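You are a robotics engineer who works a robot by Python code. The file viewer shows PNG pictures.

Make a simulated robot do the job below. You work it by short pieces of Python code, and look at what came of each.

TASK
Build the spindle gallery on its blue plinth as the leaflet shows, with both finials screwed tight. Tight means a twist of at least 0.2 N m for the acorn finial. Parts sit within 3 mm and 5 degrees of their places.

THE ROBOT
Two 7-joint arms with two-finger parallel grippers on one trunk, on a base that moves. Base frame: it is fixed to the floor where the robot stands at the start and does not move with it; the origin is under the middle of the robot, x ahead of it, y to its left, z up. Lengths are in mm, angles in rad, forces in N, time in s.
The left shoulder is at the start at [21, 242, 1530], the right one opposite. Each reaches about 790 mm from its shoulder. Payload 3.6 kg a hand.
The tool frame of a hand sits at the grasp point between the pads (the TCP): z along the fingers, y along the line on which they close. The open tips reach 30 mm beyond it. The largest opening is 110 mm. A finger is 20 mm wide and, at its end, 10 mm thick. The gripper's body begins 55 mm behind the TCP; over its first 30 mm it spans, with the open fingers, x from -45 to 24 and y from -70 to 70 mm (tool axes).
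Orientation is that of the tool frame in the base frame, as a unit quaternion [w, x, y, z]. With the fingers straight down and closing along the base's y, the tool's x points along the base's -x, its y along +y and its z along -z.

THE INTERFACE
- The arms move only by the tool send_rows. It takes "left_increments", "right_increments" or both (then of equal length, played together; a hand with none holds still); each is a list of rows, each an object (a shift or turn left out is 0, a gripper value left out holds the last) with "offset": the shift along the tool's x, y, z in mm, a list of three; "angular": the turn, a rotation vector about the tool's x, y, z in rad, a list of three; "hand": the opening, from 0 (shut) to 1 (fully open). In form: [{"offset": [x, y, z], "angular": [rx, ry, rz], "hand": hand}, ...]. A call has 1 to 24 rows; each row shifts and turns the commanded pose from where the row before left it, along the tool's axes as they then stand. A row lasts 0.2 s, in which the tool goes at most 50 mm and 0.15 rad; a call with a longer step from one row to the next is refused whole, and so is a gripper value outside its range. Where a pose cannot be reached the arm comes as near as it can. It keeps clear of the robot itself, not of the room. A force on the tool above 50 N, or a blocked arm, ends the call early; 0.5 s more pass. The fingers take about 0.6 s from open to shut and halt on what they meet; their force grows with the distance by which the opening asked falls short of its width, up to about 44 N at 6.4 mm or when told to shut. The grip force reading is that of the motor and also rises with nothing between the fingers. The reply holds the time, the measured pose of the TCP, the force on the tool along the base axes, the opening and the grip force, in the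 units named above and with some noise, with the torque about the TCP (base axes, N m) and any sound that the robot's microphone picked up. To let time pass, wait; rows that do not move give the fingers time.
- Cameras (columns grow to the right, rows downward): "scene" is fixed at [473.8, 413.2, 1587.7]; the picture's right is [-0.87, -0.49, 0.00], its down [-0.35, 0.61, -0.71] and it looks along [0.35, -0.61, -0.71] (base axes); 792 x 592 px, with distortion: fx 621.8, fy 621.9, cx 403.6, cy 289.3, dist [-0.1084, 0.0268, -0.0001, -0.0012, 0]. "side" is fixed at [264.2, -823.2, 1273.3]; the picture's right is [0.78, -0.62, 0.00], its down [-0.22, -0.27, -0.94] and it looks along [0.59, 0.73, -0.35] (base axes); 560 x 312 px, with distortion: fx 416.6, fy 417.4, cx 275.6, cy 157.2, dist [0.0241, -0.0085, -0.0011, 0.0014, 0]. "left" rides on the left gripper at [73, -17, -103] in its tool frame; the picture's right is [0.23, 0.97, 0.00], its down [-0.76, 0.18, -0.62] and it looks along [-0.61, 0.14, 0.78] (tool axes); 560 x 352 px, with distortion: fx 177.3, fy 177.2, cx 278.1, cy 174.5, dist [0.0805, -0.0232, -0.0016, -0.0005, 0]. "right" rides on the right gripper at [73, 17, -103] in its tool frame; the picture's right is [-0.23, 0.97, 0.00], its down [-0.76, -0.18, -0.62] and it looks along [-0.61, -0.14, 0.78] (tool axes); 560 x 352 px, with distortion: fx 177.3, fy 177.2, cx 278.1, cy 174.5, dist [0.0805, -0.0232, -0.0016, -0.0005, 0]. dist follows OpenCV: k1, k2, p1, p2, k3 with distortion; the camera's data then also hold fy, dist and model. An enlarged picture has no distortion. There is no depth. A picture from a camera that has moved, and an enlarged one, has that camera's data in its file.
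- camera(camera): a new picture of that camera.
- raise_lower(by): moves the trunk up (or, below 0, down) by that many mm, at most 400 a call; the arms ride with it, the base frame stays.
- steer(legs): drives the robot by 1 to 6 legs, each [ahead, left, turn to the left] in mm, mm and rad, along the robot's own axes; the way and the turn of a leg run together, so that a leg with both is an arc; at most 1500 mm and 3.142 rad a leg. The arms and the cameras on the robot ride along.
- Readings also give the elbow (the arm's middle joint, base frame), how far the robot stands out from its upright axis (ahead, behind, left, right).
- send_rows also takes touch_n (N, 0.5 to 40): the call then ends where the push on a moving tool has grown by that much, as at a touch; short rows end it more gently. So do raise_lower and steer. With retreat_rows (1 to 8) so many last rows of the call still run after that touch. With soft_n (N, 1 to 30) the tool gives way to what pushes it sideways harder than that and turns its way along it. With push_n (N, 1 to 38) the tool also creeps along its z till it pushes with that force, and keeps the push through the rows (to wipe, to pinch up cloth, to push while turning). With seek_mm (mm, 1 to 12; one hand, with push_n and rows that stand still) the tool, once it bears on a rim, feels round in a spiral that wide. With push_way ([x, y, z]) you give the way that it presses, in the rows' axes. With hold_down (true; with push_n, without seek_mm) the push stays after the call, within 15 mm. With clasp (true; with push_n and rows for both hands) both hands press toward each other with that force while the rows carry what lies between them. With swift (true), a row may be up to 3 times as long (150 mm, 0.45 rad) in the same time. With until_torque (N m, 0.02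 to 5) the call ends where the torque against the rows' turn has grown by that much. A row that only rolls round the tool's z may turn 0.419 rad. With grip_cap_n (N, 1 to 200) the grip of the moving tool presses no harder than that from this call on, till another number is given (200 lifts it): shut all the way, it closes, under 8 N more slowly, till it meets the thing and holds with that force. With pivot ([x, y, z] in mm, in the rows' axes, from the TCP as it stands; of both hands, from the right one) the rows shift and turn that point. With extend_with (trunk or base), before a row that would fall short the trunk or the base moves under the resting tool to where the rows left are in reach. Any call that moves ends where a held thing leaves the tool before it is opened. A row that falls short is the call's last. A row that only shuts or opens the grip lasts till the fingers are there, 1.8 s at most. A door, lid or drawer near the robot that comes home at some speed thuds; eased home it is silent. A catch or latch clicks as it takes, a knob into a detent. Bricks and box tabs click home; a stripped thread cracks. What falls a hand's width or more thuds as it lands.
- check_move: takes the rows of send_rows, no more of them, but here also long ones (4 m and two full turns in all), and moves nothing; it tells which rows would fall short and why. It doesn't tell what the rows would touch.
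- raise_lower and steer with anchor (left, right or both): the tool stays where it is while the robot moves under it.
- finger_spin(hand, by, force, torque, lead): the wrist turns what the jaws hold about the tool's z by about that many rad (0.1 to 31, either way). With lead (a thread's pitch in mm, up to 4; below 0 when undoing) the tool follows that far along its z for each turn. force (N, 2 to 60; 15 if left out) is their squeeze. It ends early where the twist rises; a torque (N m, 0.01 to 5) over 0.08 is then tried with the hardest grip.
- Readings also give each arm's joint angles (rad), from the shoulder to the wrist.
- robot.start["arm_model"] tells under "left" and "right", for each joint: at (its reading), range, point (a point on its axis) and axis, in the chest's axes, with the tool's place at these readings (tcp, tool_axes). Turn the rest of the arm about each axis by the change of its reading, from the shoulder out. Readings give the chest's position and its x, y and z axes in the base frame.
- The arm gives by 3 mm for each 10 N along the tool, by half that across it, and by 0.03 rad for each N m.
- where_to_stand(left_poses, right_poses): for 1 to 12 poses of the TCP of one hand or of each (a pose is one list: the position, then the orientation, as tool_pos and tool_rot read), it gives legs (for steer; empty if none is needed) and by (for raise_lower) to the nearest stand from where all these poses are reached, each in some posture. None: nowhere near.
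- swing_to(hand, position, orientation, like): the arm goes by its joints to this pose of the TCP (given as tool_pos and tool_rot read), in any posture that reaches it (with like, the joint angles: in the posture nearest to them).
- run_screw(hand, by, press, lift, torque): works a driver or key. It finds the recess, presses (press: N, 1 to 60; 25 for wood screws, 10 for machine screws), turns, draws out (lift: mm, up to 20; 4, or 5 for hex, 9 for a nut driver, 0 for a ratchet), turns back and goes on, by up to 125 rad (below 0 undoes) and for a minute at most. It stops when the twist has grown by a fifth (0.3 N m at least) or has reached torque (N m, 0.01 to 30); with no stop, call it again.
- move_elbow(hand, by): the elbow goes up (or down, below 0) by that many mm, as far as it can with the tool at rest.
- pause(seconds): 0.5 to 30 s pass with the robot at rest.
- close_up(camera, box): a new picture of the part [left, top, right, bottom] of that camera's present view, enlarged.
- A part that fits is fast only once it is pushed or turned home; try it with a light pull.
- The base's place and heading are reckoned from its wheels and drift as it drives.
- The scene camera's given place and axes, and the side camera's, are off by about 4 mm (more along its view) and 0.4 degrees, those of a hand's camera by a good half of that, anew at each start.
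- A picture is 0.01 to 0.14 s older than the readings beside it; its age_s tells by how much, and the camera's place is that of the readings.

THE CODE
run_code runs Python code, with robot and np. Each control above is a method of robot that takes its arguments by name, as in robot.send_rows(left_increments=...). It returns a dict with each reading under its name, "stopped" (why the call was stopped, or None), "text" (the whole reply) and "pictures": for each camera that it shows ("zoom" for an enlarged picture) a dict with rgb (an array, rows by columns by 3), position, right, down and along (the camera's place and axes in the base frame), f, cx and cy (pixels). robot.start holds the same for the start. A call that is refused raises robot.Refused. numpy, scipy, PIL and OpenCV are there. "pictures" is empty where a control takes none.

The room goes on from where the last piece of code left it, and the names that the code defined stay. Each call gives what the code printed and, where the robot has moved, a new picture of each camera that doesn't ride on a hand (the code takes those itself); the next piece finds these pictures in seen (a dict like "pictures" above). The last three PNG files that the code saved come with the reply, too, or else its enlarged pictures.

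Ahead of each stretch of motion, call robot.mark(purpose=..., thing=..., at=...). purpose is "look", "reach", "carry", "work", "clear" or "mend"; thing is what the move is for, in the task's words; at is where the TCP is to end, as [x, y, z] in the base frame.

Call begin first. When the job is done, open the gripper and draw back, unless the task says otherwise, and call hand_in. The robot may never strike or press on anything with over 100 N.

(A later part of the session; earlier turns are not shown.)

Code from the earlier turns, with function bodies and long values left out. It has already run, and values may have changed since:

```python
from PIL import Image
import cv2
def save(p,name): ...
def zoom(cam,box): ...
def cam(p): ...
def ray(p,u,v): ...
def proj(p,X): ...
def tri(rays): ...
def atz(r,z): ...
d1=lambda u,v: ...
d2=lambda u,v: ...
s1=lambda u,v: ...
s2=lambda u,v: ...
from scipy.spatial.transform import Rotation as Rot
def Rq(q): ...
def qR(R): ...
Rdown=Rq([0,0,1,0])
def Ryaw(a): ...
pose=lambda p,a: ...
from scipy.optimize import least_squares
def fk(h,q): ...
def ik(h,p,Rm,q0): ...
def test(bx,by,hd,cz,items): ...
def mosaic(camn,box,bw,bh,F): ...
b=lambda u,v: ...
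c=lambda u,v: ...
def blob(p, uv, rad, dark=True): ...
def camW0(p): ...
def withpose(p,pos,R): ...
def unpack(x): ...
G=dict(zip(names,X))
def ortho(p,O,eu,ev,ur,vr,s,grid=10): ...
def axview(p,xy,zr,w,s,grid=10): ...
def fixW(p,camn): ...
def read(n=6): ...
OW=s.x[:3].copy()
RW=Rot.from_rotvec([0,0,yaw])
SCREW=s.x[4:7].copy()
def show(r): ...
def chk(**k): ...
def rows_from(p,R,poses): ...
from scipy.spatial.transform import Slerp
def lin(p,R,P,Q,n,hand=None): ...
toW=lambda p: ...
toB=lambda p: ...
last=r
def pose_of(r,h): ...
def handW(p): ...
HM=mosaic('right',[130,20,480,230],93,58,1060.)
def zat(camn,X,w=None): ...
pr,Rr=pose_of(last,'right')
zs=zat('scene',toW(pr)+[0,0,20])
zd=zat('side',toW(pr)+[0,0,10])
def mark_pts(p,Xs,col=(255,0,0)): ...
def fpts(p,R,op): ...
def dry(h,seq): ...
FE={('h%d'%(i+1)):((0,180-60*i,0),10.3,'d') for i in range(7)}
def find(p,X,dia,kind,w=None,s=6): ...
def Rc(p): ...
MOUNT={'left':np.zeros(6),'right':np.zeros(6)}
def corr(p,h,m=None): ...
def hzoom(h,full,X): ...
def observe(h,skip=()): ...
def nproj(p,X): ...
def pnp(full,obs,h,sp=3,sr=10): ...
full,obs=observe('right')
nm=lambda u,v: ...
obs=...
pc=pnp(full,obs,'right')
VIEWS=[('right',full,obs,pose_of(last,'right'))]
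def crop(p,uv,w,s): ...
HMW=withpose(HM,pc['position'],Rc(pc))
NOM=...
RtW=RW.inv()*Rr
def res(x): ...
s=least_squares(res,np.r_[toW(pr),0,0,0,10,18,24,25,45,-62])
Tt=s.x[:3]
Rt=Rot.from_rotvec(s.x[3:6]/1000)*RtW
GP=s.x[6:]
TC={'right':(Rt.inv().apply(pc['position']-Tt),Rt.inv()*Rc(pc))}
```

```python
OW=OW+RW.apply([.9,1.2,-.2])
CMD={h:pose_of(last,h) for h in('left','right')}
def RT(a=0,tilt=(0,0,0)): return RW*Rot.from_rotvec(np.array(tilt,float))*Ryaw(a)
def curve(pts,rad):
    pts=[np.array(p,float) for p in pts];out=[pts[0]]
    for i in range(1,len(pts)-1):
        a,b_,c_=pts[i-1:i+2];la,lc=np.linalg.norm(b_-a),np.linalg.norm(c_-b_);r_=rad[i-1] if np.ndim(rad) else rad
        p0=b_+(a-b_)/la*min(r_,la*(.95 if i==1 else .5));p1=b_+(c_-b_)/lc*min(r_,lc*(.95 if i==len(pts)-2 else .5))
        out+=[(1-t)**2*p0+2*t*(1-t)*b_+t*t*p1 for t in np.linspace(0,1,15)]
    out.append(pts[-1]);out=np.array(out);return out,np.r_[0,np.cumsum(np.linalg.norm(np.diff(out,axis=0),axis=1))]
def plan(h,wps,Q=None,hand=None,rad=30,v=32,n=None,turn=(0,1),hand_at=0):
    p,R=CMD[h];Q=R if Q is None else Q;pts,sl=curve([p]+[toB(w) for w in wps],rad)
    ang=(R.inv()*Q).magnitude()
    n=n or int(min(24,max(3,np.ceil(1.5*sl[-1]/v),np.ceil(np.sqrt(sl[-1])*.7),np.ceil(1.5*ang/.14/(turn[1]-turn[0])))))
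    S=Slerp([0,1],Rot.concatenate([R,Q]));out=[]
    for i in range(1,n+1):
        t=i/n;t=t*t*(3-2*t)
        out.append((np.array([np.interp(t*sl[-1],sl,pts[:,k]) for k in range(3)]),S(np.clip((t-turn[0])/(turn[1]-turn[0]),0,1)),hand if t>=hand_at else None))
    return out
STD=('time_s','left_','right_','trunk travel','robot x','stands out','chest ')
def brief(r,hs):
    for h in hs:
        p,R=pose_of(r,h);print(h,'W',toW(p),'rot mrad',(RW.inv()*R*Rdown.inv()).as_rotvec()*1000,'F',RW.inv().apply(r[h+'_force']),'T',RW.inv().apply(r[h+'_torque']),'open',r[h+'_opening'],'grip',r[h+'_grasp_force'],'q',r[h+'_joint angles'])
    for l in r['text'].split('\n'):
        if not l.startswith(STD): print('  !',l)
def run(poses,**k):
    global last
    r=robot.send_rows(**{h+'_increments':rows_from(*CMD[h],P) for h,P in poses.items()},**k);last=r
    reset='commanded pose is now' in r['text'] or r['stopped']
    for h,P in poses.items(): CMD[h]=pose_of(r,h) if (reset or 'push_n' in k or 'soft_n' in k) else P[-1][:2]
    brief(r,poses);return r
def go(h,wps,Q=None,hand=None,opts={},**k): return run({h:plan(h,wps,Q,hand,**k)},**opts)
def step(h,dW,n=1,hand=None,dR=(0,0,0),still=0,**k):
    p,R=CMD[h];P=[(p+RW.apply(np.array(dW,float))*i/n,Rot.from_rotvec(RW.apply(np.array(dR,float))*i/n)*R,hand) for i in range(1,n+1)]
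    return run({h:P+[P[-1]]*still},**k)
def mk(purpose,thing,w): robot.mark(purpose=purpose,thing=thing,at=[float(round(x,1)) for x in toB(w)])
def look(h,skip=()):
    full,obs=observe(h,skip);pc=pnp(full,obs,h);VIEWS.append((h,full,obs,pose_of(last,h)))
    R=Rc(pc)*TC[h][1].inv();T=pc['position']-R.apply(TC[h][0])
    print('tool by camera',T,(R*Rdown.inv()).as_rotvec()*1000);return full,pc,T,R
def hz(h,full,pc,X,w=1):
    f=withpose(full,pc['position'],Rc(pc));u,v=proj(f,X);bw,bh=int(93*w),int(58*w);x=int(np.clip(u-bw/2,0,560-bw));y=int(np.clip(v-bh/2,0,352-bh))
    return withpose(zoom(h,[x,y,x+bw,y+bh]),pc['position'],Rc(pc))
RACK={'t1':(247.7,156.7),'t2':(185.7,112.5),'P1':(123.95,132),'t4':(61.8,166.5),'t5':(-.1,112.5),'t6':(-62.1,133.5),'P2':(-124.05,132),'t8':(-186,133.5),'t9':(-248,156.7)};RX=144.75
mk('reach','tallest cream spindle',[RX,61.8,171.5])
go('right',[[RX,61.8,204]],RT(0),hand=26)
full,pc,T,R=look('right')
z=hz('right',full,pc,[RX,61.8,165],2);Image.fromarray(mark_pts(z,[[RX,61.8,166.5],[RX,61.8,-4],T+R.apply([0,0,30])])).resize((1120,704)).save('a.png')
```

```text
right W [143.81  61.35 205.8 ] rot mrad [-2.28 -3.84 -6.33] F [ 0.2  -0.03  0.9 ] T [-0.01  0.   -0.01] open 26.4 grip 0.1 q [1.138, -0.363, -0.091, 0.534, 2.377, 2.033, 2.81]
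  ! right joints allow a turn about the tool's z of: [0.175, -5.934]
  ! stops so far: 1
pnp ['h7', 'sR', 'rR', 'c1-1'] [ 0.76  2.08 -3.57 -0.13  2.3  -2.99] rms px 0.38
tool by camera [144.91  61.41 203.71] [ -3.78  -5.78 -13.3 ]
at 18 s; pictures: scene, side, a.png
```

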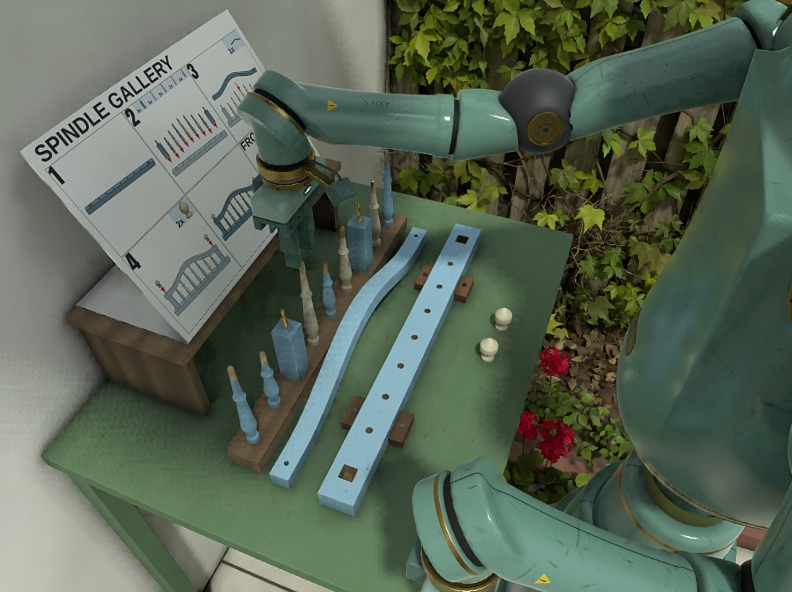

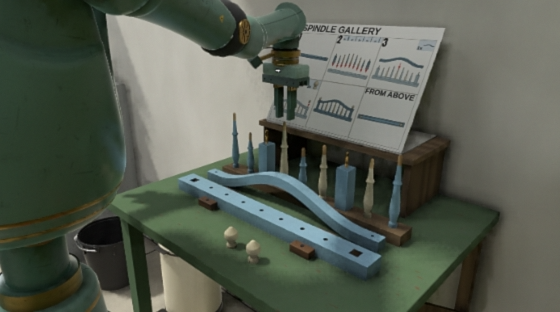

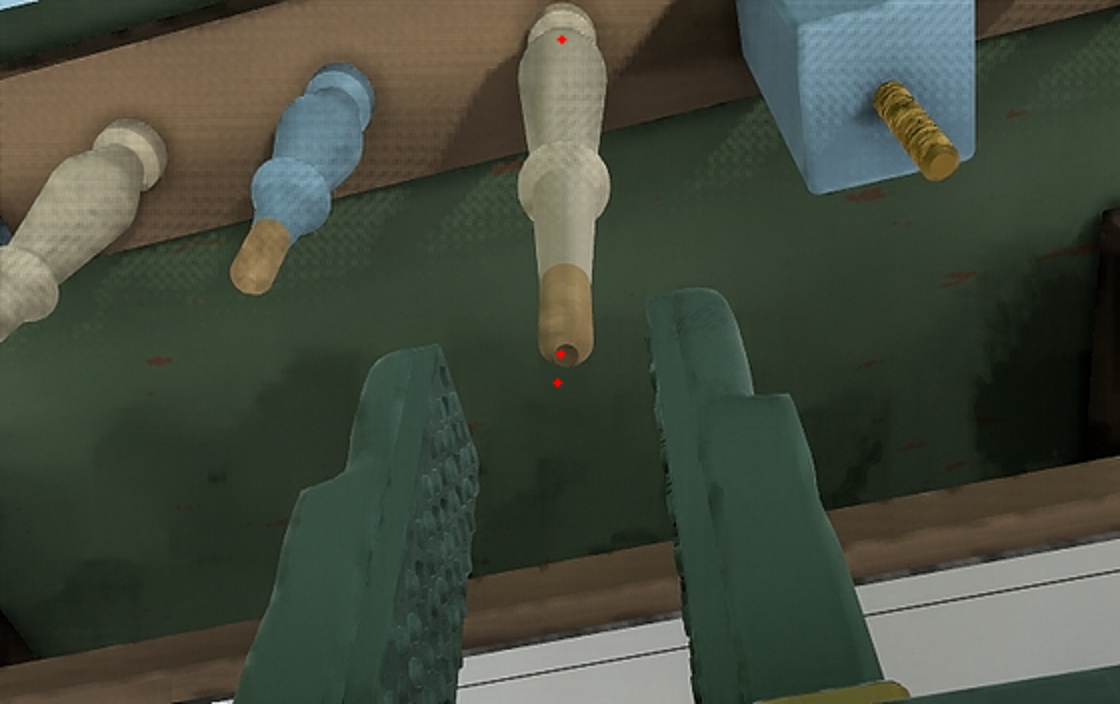

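```python
BS=[np.array([GP[2],y,GP[5]]) for y in(-GP[4],-GP[3],GP[3],GP[4])]
def toolfix(h,cams=('scene','side'),dbg=None):
    p,R=pose_of(last,h);T0=toW(p);R=RW.inv()*R;ob=[];ims=[]
    for cn in cams:
        z=zat(cn,T0+R.apply([23,0,-55]))
        for v in BS:
            X=T0+R.apply(v);eu,ev=R.apply([0,1,0]),R.apply([0,0,-1]);w=12;s=6
            im=ortho(z,X,eu,ev,(-w,w),(-w/2,w/2),s,0);ims.append(im);g=cv2.GaussianBlur(im[...,1].astype(np.float32)-im[...,0],(0,0),2)
            m=(g<.5*(np.median(g)+np.percentile(g,1))).astype(np.uint8);n,lab,st,ce=cv2.connectedComponentsWithStats(m)
            for j in range(1,n):
                if 3.3<st[j,3]/s<6 and 3.3<st[j,2]/s<7.5 and st[j,4]>.6*st[j,2]*st[j,3]:
                    ob.append((cn,z,v,proj(z,X+eu*(ce[j][0]/s-w)+ev*(w/2-ce[j][1]/s))));break
    if dbg: Image.fromarray(np.hstack(ims)).save(dbg)
    if not ob: print('no screws');return
    f=lambda x:np.r_[np.concatenate([proj(z,T0+x[:3]+(Rot.from_rotvec(x[3:]/1000)*R).apply(v))-uv for cn,z,v,uv in ob])/.5,x[:3]/2,x[3:5]/1.5,x[5]/5]
    s=least_squares(f,np.zeros(6),loss='soft_l1');print('toolfix',[o[0] for o in ob],'T',T0+s.x[:3],'d',s.x,'rms',np.sqrt(np.mean(s.fun[:-6]**2)).round(2)*.5)
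    return T0+s.x[:3],Rot.from_rotvec(s.x[3:]/1000)*R
toolfix('right',dbg='a.png')
zs=zat('scene',[RX,61.8,175]);zd=zat('side',[RX,61.8,175])
Image.fromarray(np.hstack([axview(z,(RX,61.8),(140,200),30,8,5) for z in(zs,zd)])).save('b.png')
print(toW(full['position']-(Rc(full)*NOM['right'][1].inv()).apply(NOM['right'][0])))
```

```text
toolfix ['scene', 'scene', 'scene', 'side', 'side', 'side', 'side'] T [145.01  61.07 204.35] d [ 1.2  -0.28 -1.45 -0.15  0.02 -0.19] rms 0.34
[144.45  60.08 205.3 ]
at 18 s; pictures: a.png, b.png
```

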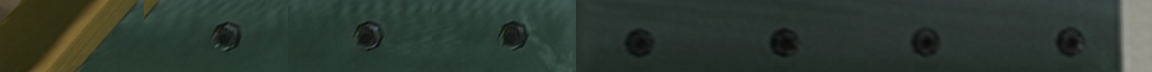

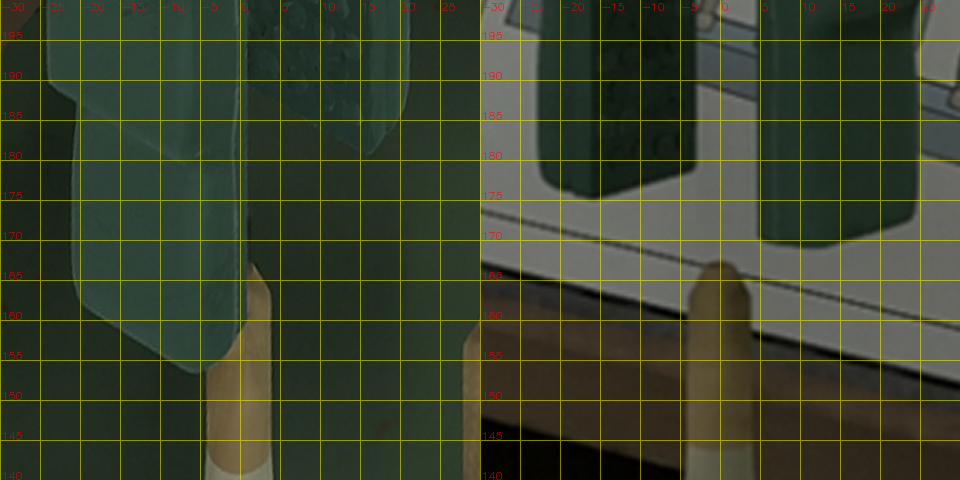

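```python
def cw(h): return toW(CMD[h][0])
h='right'
P=plan(h,[cw(h)+[-.3,.8,-31.3]]);P.append((P[-1][0],P[-1][1],0))
r=run({h:P});toolfix(h)
zs=zat('scene',[RX,61.8,90],1.3);zd=zat('side',[RX,61.8,100],2)
Image.fromarray(np.hstack([axview(z,(RX,61.8),(-10,180),25,4,10) for z in(zs,zd)])).save('b.png')
```

```text
right W [145.07  62.38 172.5 ] rot mrad [-4.14 -1.71 -0.2 ] F [-0.3   0.75  0.6 ] T [-0.01 -0.05  0.02] open 6.7 grip 43.9 q [1.203, -0.375, 0.003, 0.3, 2.429, 1.789, 2.929]
  ! right joints allow a turn about the tool's z of: [0.0, -5.934]
  ! stops so far: 1
toolfix ['scene', 'scene', 'side', 'side', 'side', 'side'] T [145.12  62.42 172.76] d [ 0.05  0.05  0.26  0.13  0.   -1.77] rms 0.355
at 20 s; pictures: scene, side, b.png
```

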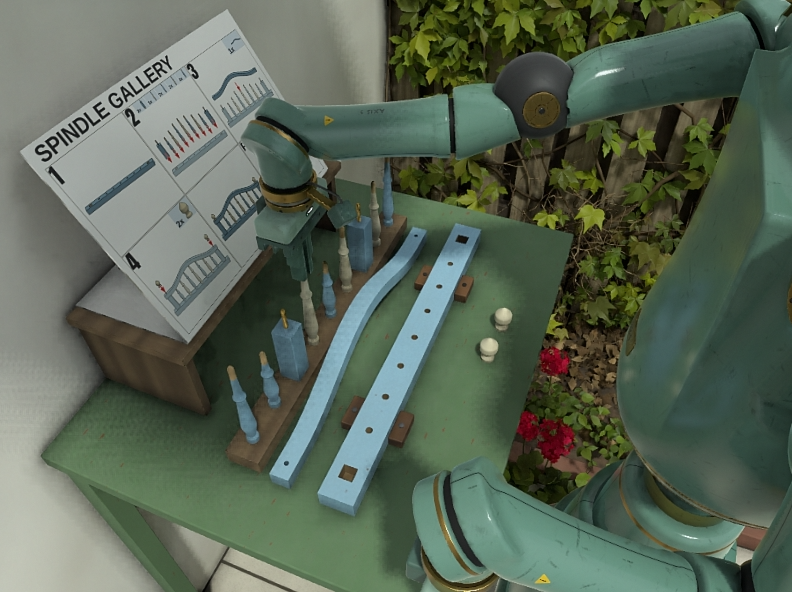

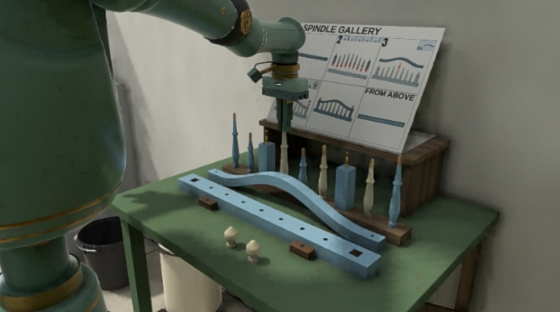

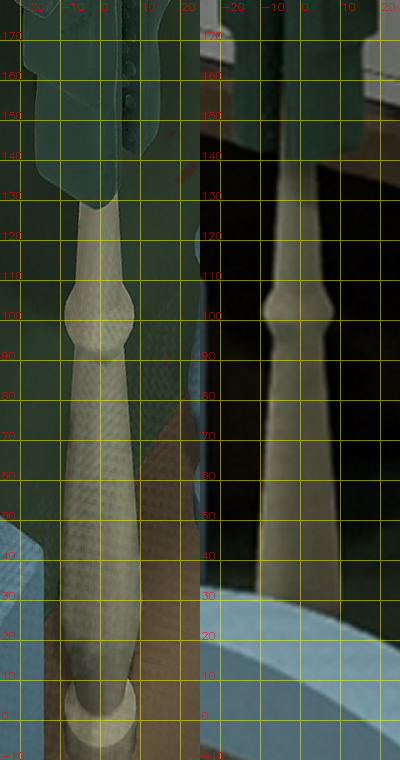

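```python
def ok(poses):
    t=robot.check_move(**{h:rows_from(*CMD[h[:-11]],P) for h,P in [(k+'_increments',v) for k,v in poses.items()]})['text']
    if 'every row is in reach' not in t: print(t);return False
    return True
def go(h,wps,Q=None,hand=None,opts={},**k):
    P={h:plan(h,wps,Q,hand,**k)}
    assert ok(P);return run(P,**opts)
mk('carry','tallest cream spindle',[0,0,176.7])
c0=cw(h)
r=go(h,[[c0[0],c0[1],266],[25,11,266],[0,0,210]],rad=[45,38],v=28)
full,pc,T,R=look(h);toolfix(h)
Xf=[0,0,25]
zs=zat('scene',Xf);zd=zat('side',Xf);zh=hz(h,full,pc,Xf)
Image.fromarray(np.hstack([axview(z,(0,0),(-15,65),22,8,5) for z in(zs,zd,zh)])).save('b.png')
```

```text
right W [ -0.97  -0.36 209.8 ] rot mrad [-4.14 -1.71 -0.2 ] F [-0.27 -0.47 -0.1 ] T [-0.   -0.01  0.01] open 6.7 grip 44.1 q [0.766, 0.208, -0.771, 1.698, 2.599, 2.798, 2.8]
  ! right joints allow a turn about the tool's z of: [0.175, -5.934]
  ! stops so far: 1
pnp ['h1', 'h2', 'h3', 'h5', 'h6', 'h7', 'sL', 'rL', 'rR', 'c11', 'c1-1', 'c-11', 'c-1-1'] [-0.75  1.22 -1.91  3.79  0.79 -1.19] rms px 0.38
tool by camera [ -0.45   1.18 210.13] [-0.28 -4.56 -5.07]
toolfix ['scene', 'scene', 'scene', 'side'] T [  0.65  -0.28 208.15] d [ 1.62  0.08 -1.65  0.73  0.03  0.6 ] rms 7.53
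at 23 s; pictures: scene, side, b.png
```

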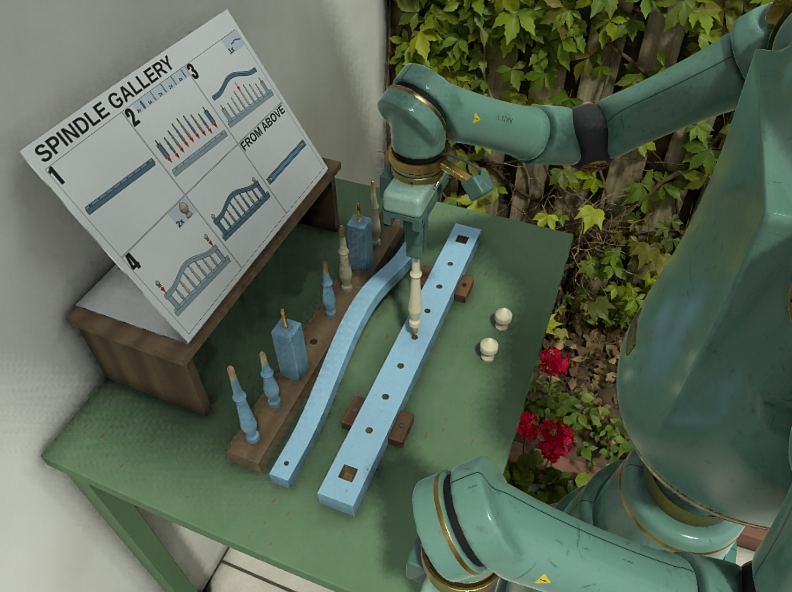

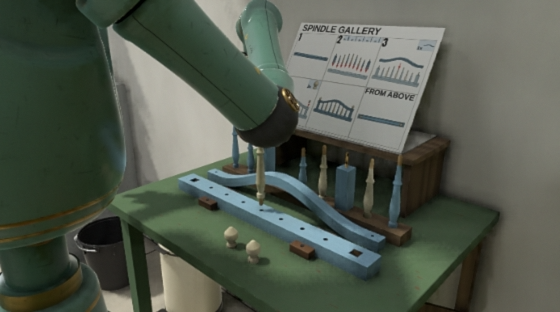

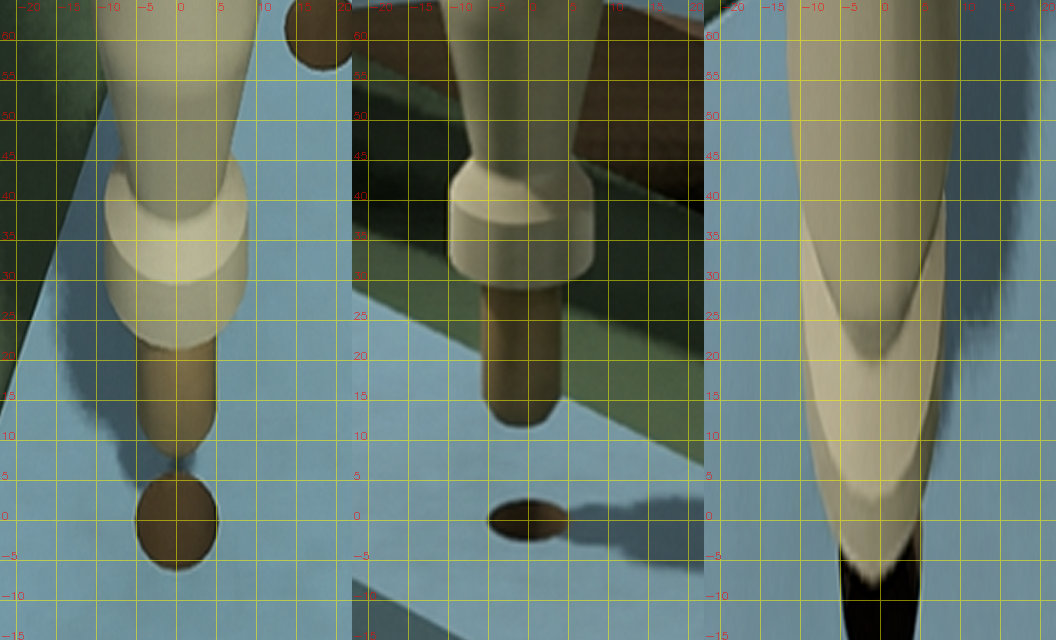

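```python
def lat(p,xy,z0,z1,r0,r1=None,span=4):
    r1=r0 if r1 is None else r1;s=10;w=max(r0,r1)+span+2
    im=axview(p,xy,(z0,z1),w,s,0).astype(np.float32);g=np.linalg.norm(np.gradient(cv2.GaussianBlur(im,(0,0),1.5),axis=1),axis=2)
    us=np.arange(g.shape[1])/s-w;offs=np.arange(-span,span,.02);rr=np.linspace(r1,r0,g.shape[0]);best=None
    for dr in(-.3,-.15,0,.15,.3):
        A=np.mean([np.interp(offs-r_-dr,us,row) for r_,row in zip(rr,g)],0);B=np.mean([np.interp(offs+r_+dr,us,row) for r_,row in zip(rr,g)],0)
        sc=np.sqrt(A*B);i=sc.argmax()
        if best is None or sc[i]>best[1]: best=(offs[i],sc[i])
    d=np.array(xy,float)-p['position'][:2];d/=np.linalg.norm(d)
    return best[0],best[1],np.array([d[1],-d[0]])
def axis_xy(ps,xy,z0,z1,r0,r1=None,span=4,tag=''):
    m=[lat(p,xy,z0,z1,r0,r1,span) for p in ps];g=[k for k in m if k[1]>.9]
    A=np.array([k[2] for k in g]);y=np.array([k[0] for k in g]);x=np.linalg.lstsq(np.vstack([A,.03*np.eye(2)]),np.r_[y,0,0],rcond=None)[0]
    print(tag,'offs',[(round(k[0],2),round(float(k[1]),1)) for k in m],'xy',x,'res',A@x-y);return x
e=axis_xy([zs,zd,zh],(0,0),33,39,9,tag='foot');axis_xy([zs,zd],(0,0),17,21,5,tag='tenon');axis_xy([zs,zd],(0,0),-.4,.4,5.15,tag='hole')
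Xc=[0,0,139];axis_xy([zat('scene',Xc),hz(h,full,pc,Xc)],(0,0),138.5,139.5,8.7,tag='collar')
F0=np.array(last['right_force'])
c0=cw(h);r=go(h,[c0+[-e[0],-e[1],-10],c0+[-e[0],-e[1],-34]],rad=4,n=8,opts=dict(touch_n=8))
zs=zat('scene',Xf);zd=zat('side',Xf)
Image.fromarray(np.hstack([axview(z,(0,0),(-15,45),22,8,5) for z in(zs,zd)])).save('b.png')
```

```text
foot offs [(np.float64(0.1), 9.3), (np.float64(-0.9), 23.4), (np.float64(-0.9), 13.6)] xy [-0.39  0.97] res [-0.06 -0.05  0.06]
tenon offs [(np.float64(0.0), 12.9), (np.float64(-0.8), 12.1)] xy [-0.29  0.84] res [0. 0.]
hole offs [(np.float64(0.0), 35.8), (np.float64(-0.04), 11.7)] xy [-0.01  0.04] res [0. 0.]
collar offs [(np.float64(-0.2), 31.2), (np.float64(-1.1), 9.5)] xy [-0.2   1.18] res [-0.  0.]
right W [ -0.35  -0.96 176.6 ] rot mrad [-2.    0.14 -0.2 ] F [-0.61 -0.01  2.1 ] T [0.06 0.07 0.03] open 6.7 grip 43.8 q [0.651, 0.143, -0.679, 1.649, 2.498, 2.719, 2.735]
  ! right joints allow a turn about the tool's z of: [0.349, -5.934]
  ! stops so far: 1
at 25 s; pictures: scene, side, b.png
```

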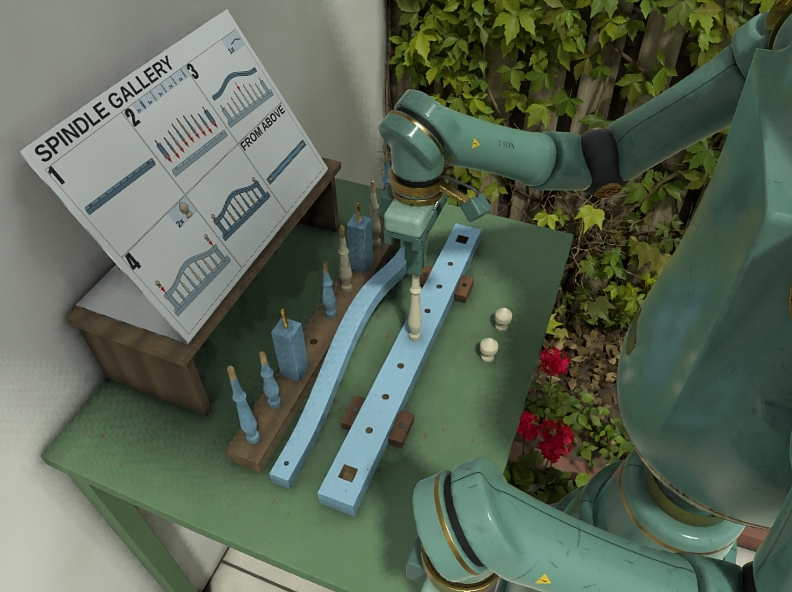

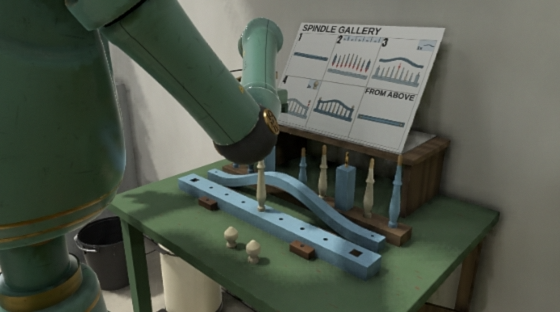

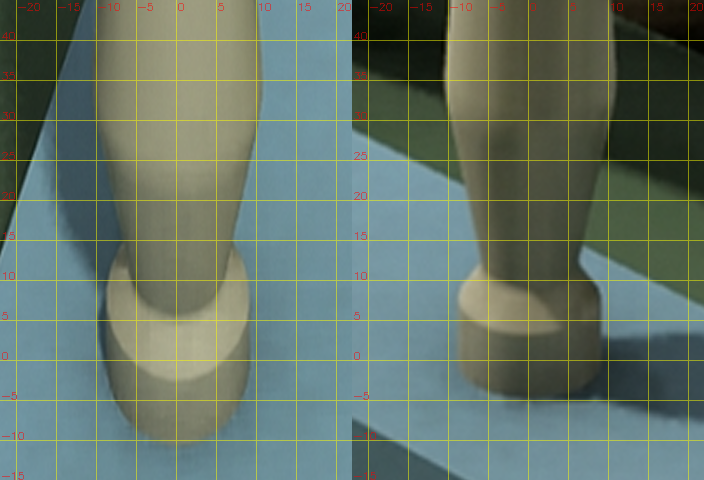

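```python
mk('work','tallest cream spindle',[0,0,176.7])
r=step(h,[0,0,-6],n=2,still=2)
zd1=zat('side',Xf)
r=step(h,[0,0,8.2],n=3,still=2)
zd=zat('side',Xf)
Image.fromarray(np.hstack([axview(z,(0,0),(-15,25),16,12,5) for z in(zd1,zd)])).save('b.png')
```

```text
right W [ -0.8   -0.59 176.5 ] rot mrad [-2.28 -3.85 -0.2 ] F [-0.51 -0.03 16.2 ] T [ 0.01  0.11 -0.02] open 6.7 grip 44.2 q [0.637, 0.126, -0.658, 1.649, 2.445, 2.744, 2.693]
  ! right joints allow a turn about the tool's z of: [0.524, -5.934]
  ! stops so far: 1
right W [  0.09  -0.72 178.6 ] rot mrad [-2.    0.14 -0.2 ] F [-0.35  0.35 -0.8 ] T [ 0.14 -0.    0.02] open 6.7 grip 43.6 q [0.641, 0.131, -0.66, 1.655, 2.443, 2.754, 2.688]
  ! right joints allow a turn about the tool's z of: [0.349, -5.934]
  ! stops so far: 1
at 27 s; pictures: scene, side, b.png
```

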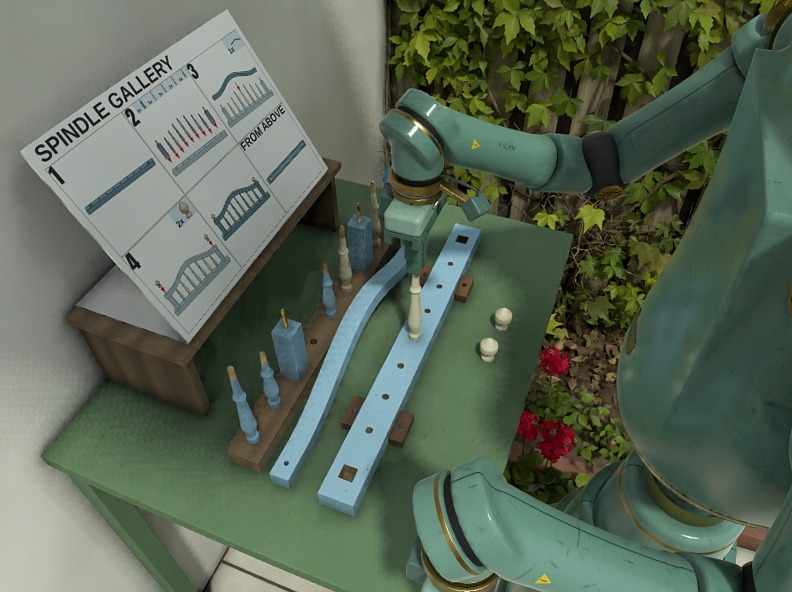

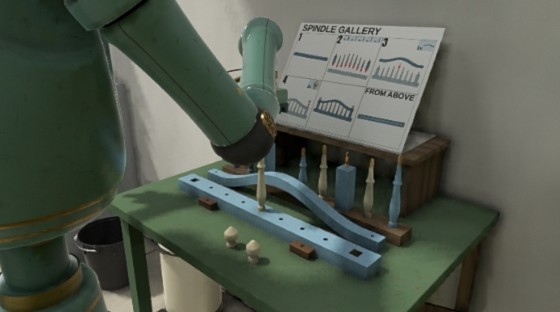

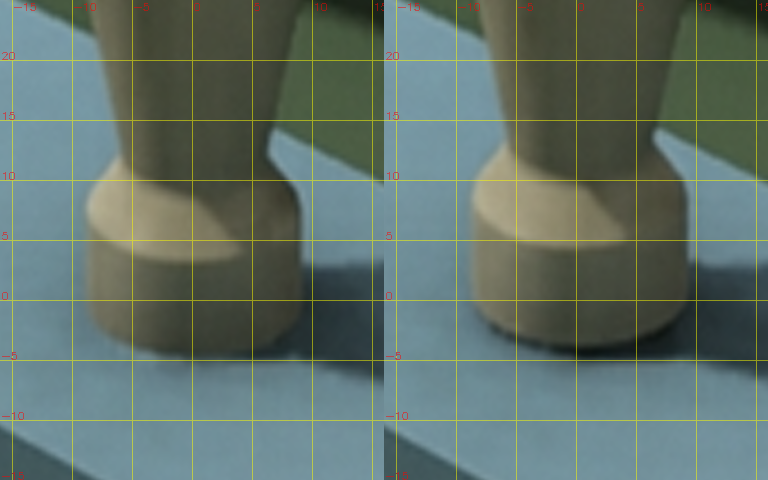

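```python
r=step(h,[0,0,-4],n=2)
def release(h,op=26,up=1.0):
    p,R=CMD[h];return run({h:[(p+[0,0,up],R,op),(p+[0,0,up],R,op)]})
mk('clear','tallest cream spindle',[0,0,177]);release(h,up=2)
def pick(h,name,thing,via,op=26,dz=6.3,off=(0,0),rad=22,Q=None):
    y,top=RACK[name];g=np.array([RX+off[0],y+off[1],top+dz]);mk('reach',thing,g)
    P=plan(h,list(via)+[g+[0,0,45],g],RT(0) if Q is None else Q,hand=op,rad=rad,v=36);assert ok({h:P});run({h:P})
    return g
def view3(h,xy,zr,w=22,s=6,grid=5,hand=None,name='b.png'):
    X=[xy[0],xy[1],np.mean(zr)];k=max(1,(zr[1]-zr[0])/110)
    ps=[zat('scene',X,max(1,k*.7)),zat('side',X,k)]+([hz(h,*hand,X)] if hand else [])
    Image.fromarray(np.hstack([axview(z,xy,zr,w,s,grid) for z in ps])).save(name);return ps
g=pick(h,'t9','long blue spindle',[cw(h)+[4,0,42]])
toolfix(h);view3(h,g[:2],(110,180));
```

```text
right W [ -1.6   -1.18 176.3 ] rot mrad [-2.28 -3.85 -0.2 ] F [0.  0.  4.6] T [ 0.   -0.04  0.01] open 6.7 grip 44.4 q [0.635, 0.127, -0.656, 1.655, 2.44, 2.747, 2.688]
  ! right joints allow a turn about the tool's z of: [0.524, -5.934]
  ! stops so far: 1
right W [ -1.43  -2.11 176.6 ] rot mrad [-2.28 -3.85 -0.2 ] F [-0.47 -0.44 -0.7 ] T [0.   0.01 0.01] open 25.8 grip 0.1 q [0.632, 0.127, -0.656, 1.658, 2.438, 2.749, 2.688]
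  ! right joints allow a turn about the tool's z of: [0.349, -5.934]
  ! stops so far: 1
right W [ 142.9  -248.65  161.7 ] rot mrad [-2.28 -3.85 -0.2 ] F [ 0.57  0.42 -0.3 ] T [ 0.02  0.04 -0.02] open 25.8 grip 0.1 q [0.941, 0.159, 0.037, 0.819, 2.478, 2.129, 2.255]
  ! right joints allow a turn about the tool's z of: [0.873, -5.411]
  ! stops so far: 1
toolfix ['scene', 'scene', 'scene', 'side', 'side', 'side', 'side'] T [ 142.57 -248.13  162.05] d [-0.33  0.51  0.35  1.1  -0.01 -1.93] rms 0.385
at 32 s; pictures: scene, side, b.png
```

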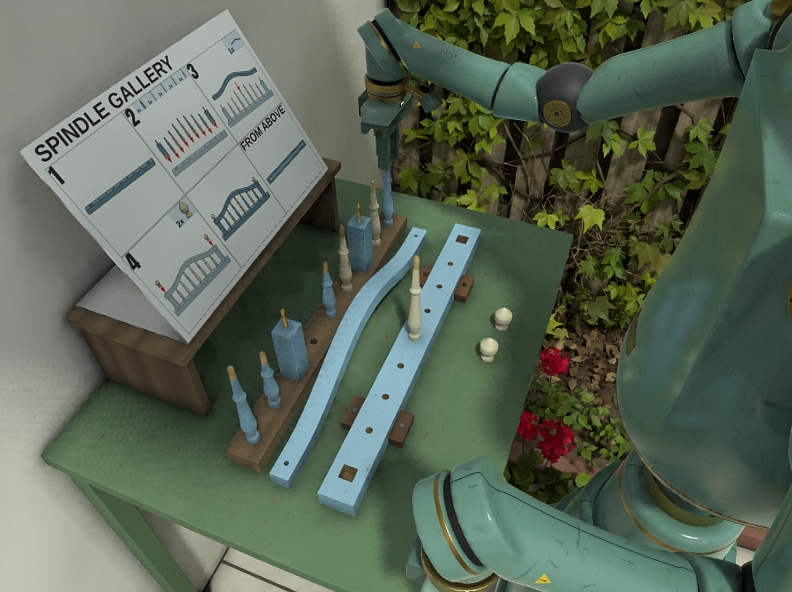

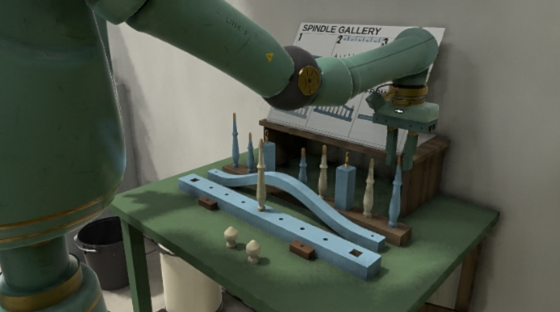

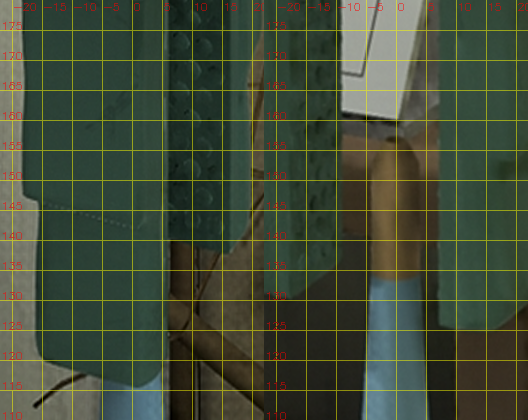

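```python
def grip(h,**k):
    p,R=CMD[h];return run({h:[(p,R,0)]},**k)
def hover_look(h,y,zf,collar=None):
    full,pc,T,R=look(h)
    ps=view3(h,(0,y),(-12,55),w=18,s=7,hand=(full,pc))
    e=axis_xy(ps,(0,y),zf+1,zf+6,9,tag='foot');axis_xy(ps[:2],(0,y),zf-16,zf-12,5,tag='tenon');axis_xy(ps[:2],(0,y),-.4,.4,5.15,tag='hole')
    if collar:
        Xc=[0,y,zf+collar];axis_xy([zat('scene',Xc),zat('side',Xc),hz(h,full,pc,Xc)],(0,y),Xc[2]-.5,Xc[2]+.5,8.7,tag='collar')
    return e
def carry(h,name,thing,y,lift,via=None,rad=(24,20),v=32):
    c0=cw(h);d=np.array([-RX,y-RACK[name][0],4]);mk('carry',thing,c0+d)
    via=[c0+[d[0]*.93,d[1]*.93,lift]] if via is None else [c0+[w[0]-RX,w[1]-RACK[name][0],w[2]] for w in via]
    return go(h,[c0+[0,0,lift]]+via+[c0+d+[0,0,30]],rad=list(rad),v=v)
r=grip(h);assert 5<r[h+'_opening']<9
carry(h,'t9','long blue spindle',-60,52)
e=hover_look(h,-60,30,100)
```

```text
right W [ 143.05 -249.68  163.  ] rot mrad [-2.28 -3.85 -0.2 ] F [-0.06 -0.4   0.1 ] T [-0.01 -0.02 -0.02] open 6.5 grip 43.9 q [0.946, 0.159, 0.038, 0.81, 2.478, 2.124, 2.257]
  ! right joints allow a turn about the tool's z of: [0.873, -5.411]
  ! stops so far: 1
right W [ -0.22 -59.79 196.5 ] rot mrad [-2.14 -1.85 -0.2 ] F [ 0.08 -0.11 -1.  ] T [-0.03  0.02  0.  ] open 6.5 grip 44.0 q [0.651, 0.288, -0.614, 1.759, 2.47, 2.866, 2.567]
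  ! right joints allow a turn about the tool's z of: [0.349, -5.934]
  ! stops so far: 1
pnp ['h1', 'h2', 'h3', 'h6', 'h7', 'sL', 'sR', 'rL', 'rR', 'c11', 'c1-1', 'c-11', 'c-1-1'] [-0.27  2.06 -0.95  3.5  -0.34 -1.13] rms px 0.40
tool by camera [ -0.23 -59.59 196.83] [ 1.25 -6.86 -4.94]
foot offs [(np.float64(-2.3), 12.3), (np.float64(1.3), 12.2), (np.float64(-1.34), 5.5)] xy [2.38 0.63] res [-0.16 -0.16  0.17]
tenon offs [(np.float64(-2.3), 19.3), (np.float64(1.34), 7.2)] xy [2.32 0.3 ] res [ 0. -0.]
hole offs [(np.float64(0.1), 35.5), (np.float64(0.04), 11.0)] xy [-0.07 -0.12] res [-0. -0.]
collar offs [(np.float64(-2.4), 16.4), (np.float64(3.98), 1.8), (np.float64(-1.1), 14.4)] xy [ 3.7  -0.77] res [-0.89 -0.93  0.98]
at 36 s; pictures: scene, side, b.png
```

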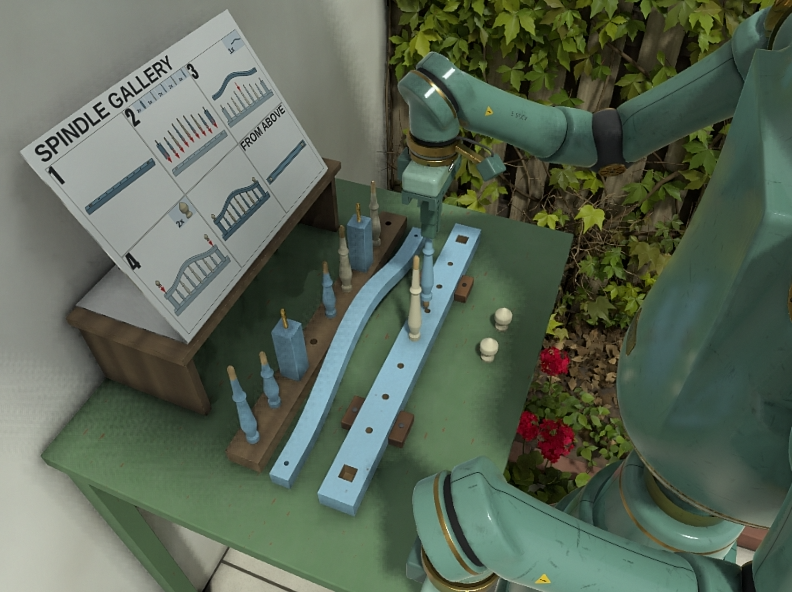

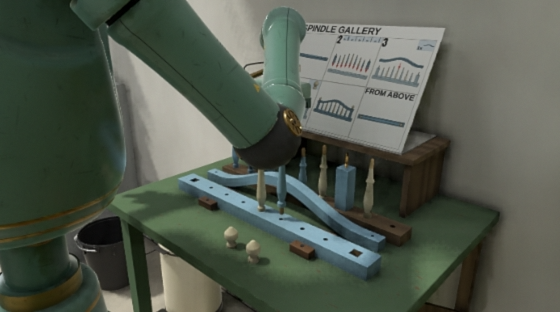

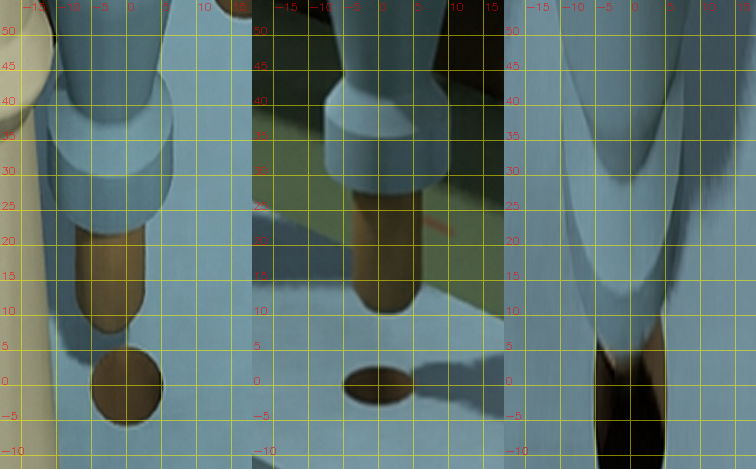

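```python
def insert(h,e,depth=34.5,touch=14):
    c0=cw(h);return go(h,[c0+[-e[0],-e[1],-7],c0+[-e[0],-e[1],-depth]],rad=3,n=8,opts=dict(touch_n=touch))
r=insert(h,[2.35,.5]);view3(h,(0,-60),(-12,25),w=18,s=8);
```

```text
right W [ -4.87 -59.82 165.8 ] rot mrad [-0.43 -5.99  1.79] F [ 0.08 -0.11 10.1 ] T [-0.06  0.02  0.03] open 6.5 grip 43.9 q [0.559, 0.239, -0.557, 1.728, 2.478, 2.716, 2.611]
  ! right joints allow a turn about the tool's z of: [0.524, -5.934]
  ! stops so far: 1
at 38 s; pictures: scene, side, b.png
```

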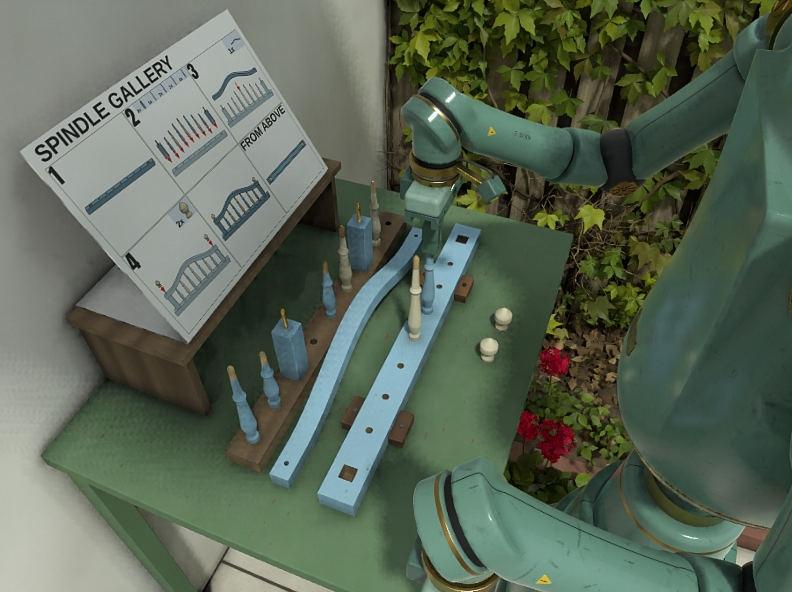

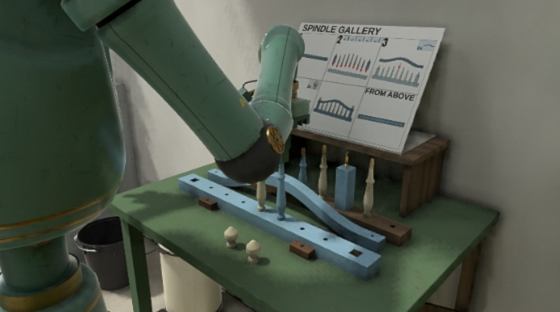

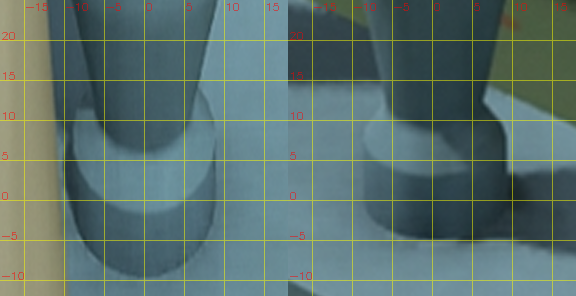

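```python
mk('clear','long blue spindle',cw(h)+[0,0,3]);release(h,up=3)
g=pick(h,'t6','mid cream spindle',[cw(h)+[6,0,40]],off=(1.8,.3),dz=7)
T,R=toolfix(h)
assert abs(T[1]-RACK['t6'][0])<1.5 and abs(T[0]-RX)<3
r=grip(h);assert 5<r[h+'_opening']<9
carry(h,'t6','mid cream spindle',120,90,via=[(18,100,90)],rad=(50,45))
e=hover_look(h,120,31,85.5)
```

```text
right W [ -4.24 -61.02 164.3 ] rot mrad [-1.71  4.14  1.79] F [ 0.1  -0.01 -0.1 ] T [ 0.02 -0.02 -0.02] open 25.8 grip 0.0 q [0.565, 0.244, -0.564, 1.723, 2.48, 2.726, 2.606]
  ! right joints allow a turn about the tool's z of: [0.524, -5.934]
  ! stops so far: 1
right W [145.12 -61.72 139.5 ] rot mrad [ 0.   0.  -0.2] F [-0.61 -0.01 -0.1 ] T [-0.02  0.04  0.  ] open 25.8 grip 0.0 q [0.946, -0.143, -0.077, 0.73, 2.445, 2.009, 2.618]
  ! right joints allow a turn about the tool's z of: [0.524, -5.76]
  ! stops so far: 1
toolfix ['scene', 'scene', 'scene', 'side', 'side', 'side', 'side'] T [146.1  -62.39 139.19] d [ 0.98 -0.67 -0.31  0.02  0.03  0.38] rms 0.32
right W [145.5  -61.88 139.1 ] rot mrad [ 0.   0.  -0.2] F [0.74 0.2  0.5 ] T [0.01 0.02 0.01] open 6.7 grip 44.2 q [0.948, -0.145, -0.075, 0.724, 2.447, 2.004, 2.62]
  ! right joints allow a turn about the tool's z of: [0.524, -5.76]
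  ! stops so far: 1
right W [  0.95 119.21 174.9 ] rot mrad [ 0.   0.  -0.2] F [-0.41  0.67 -0.2 ] T [-0.01  0.04 -0.01] open 6.7 grip 44.2 q [0.642, -0.264, -0.611, 1.356, 2.22, 2.621, 2.754]
  ! right joints allow a turn about the tool's z of: [0.0, -6.109]
  ! stops so far: 1
pnp ['h1', 'h3', 'h6', 'h7', 'sL', 'sR', 'rL', 'rR', 'c-11', 'c-1-1'] [-0.57  1.66 -2.14  3.55 -1.43 -2.16] rms px 0.36
tool by camera [  1.55 119.72 174.25] [-0.11 -6.64 -5.23]
foot offs [(np.float64(-0.4), 11.9), (np.float64(1.0), 7.9), (np.float64(0.14), 12.4)] xy [ 0.77 -0.46] res [-0.13 -0.11  0.12]
tenon offs [(np.float64(-0.6), 19.3), (np.float64(1.0), 10.4)] xy [ 0.88 -0.51] res [ 0. -0.]
hole offs [(np.float64(0.02), 35.7), (np.float64(-0.06), 14.1)] xy [-0.04  0.04] res [0. 0.]
collar offs [(np.float64(-0.8), 25.9), (np.float64(1.0), 6.4), (np.float64(-0.04), 13.5)] xy [ 1.03 -0.25] res [-0.05 -0.04  0.05]
at 45 s; pictures: scene, side, b.png
```

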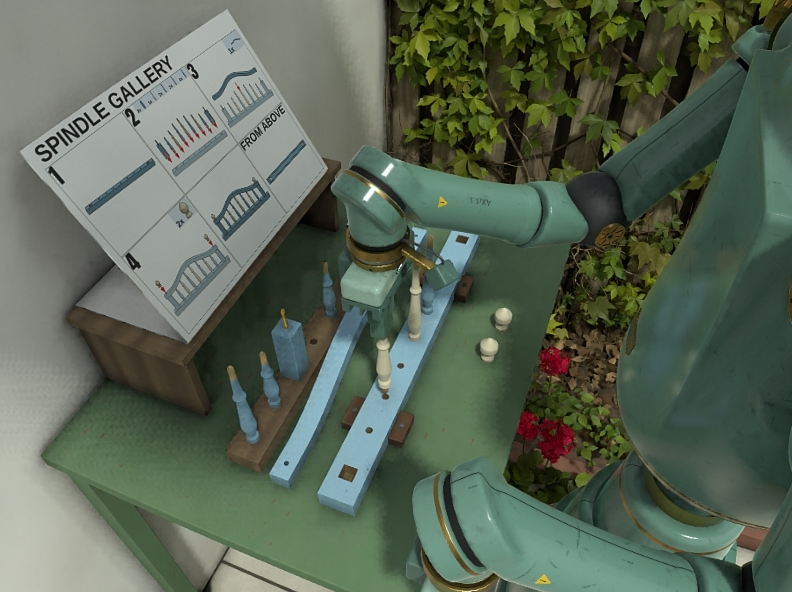

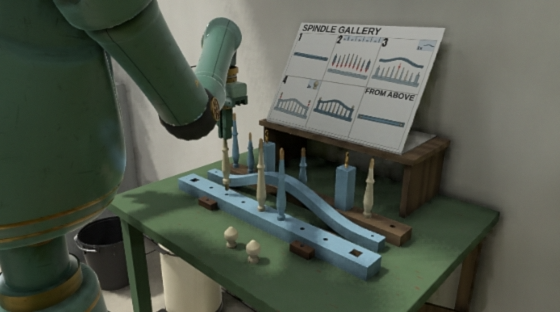

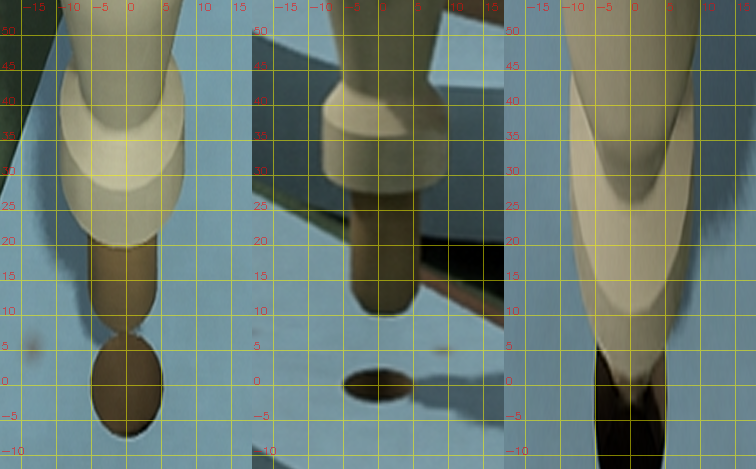

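```python
def seated(r,h,z):
    zz=toW(r[h+'_tool_pos'])[2];assert abs(zz-z)<2.2 and r[h+'_force'][2]>3,(zz,z)
r=insert(h,[.4,-.5]);seated(r,h,143.3);view3(h,(0,120),(-12,25),w=18,s=6,name='a.png')
mk('clear','mid cream spindle',cw(h)+[0,0,3]);release(h,up=3)
g=pick(h,'t8','mid cream spindle',[cw(h)+[10,0,44]],off=(1.2,.6),dz=7.3)
T,R=toolfix(h)
assert abs(T[1]-RACK['t8'][0])<1.5 and abs(T[0]-RX)<3
r=grip(h);assert 5<r[h+'_opening']<9
carry(h,'t8','mid cream spindle',-120,50)
e=hover_look(h,-120,31,85.5)
```

```text
right W [ -0.09 121.08 143.3 ] rot mrad [-5.99  0.43  3.79] F [-1.63 -2.19  8.7 ] T [-0.22  0.08  0.02] open 6.7 grip 44.1 q [0.628, -0.243, -0.651, 1.283, 2.402, 2.414, 2.932]
  ! right joints allow a turn about the tool's z of: [0.0, -6.283]
  ! stops so far: 1
right W [  0.07 121.46 141.2 ] rot mrad [2.28 3.85 3.79] F [-0.68  0.2  -0.3 ] T [ 0.02 -0.02  0.  ] open 25.7 grip 0.1 q [0.621, -0.239, -0.644, 1.29, 2.405, 2.412, 2.927]
  ! right joints allow a turn about the tool's z of: [0.0, -6.283]
  ! stops so far: 1
right W [ 143.87 -186.34  142.1 ] rot mrad [4.28 3.7  3.79] F [-0.82 -0.08 -0.3 ] T [ 0.01 -0.01  0.  ] open 25.7 grip 0.1 q [0.92, 0.047, 0.03, 0.801, 2.454, 2.066, 2.372]
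  ! right joints allow a turn about the tool's z of: [0.698, -5.585]
  ! stops so far: 1
toolfix ['scene', 'scene', 'scene', 'side', 'side', 'side', 'side'] T [ 144.76 -186.77  140.53] d [ 0.88 -0.43 -1.57 -0.11  0.01 -2.88] rms 0.235
right W [ 144.17 -186.38  141.6 ] rot mrad [4.28 3.7  3.79] F [-0.92 -0.07  0.1 ] T [-0.03 -0.01 -0.01] open 6.7 grip 43.5 q [0.922, 0.047, 0.031, 0.794, 2.454, 2.063, 2.374]
  ! right joints allow a turn about the tool's z of: [0.698, -5.585]
  ! stops so far: 1
right W [   0.37 -118.99  173.9 ] rot mrad [4.28 3.7  3.79] F [-0.93 -0.17  0.5 ] T [-0.02  0.   -0.04] open 6.7 grip 44.2 q [0.525, 0.319, -0.421, 1.763, 2.402, 2.831, 2.381]
  ! right joints allow a turn about the tool's z of: [0.524, -5.76]
  ! stops so far: 1
pnp ['h1', 'h3', 'h7', 'sR', 'rR', 'c11', 'c1-1', 'c-1-1'] [-0.14  0.55 -0.83  2.09  5.2  -3.08] rms px 0.26
tool by camera [   0.12 -119.17  175.36] [ 3.14  2.25 -4.84]
foot offs [(np.float64(-0.1), 10.1), (np.float64(-0.8), 17.6), (np.float64(-1.2), 13.6)] xy [-0.1   1.12] res [-0.12 -0.13  0.14]
tenon offs [(np.float64(-0.4), 17.1), (np.float64(-0.9), 7.4)] xy [0.06 1.21] res [0. 0.]
hole offs [(np.float64(0.0), 33.8), (np.float64(0.0), 15.6)] xy [-0. -0.] res [-0. -0.]
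collar offs [(np.float64(-0.34), 15.5), (np.float64(-0.56), 24.0), (np.float64(-1.1), 20.9)] xy [0.16 0.98] res [-0.09 -0.1   0.11]
at 55 s; pictures: scene, side, a.png, b.png
```

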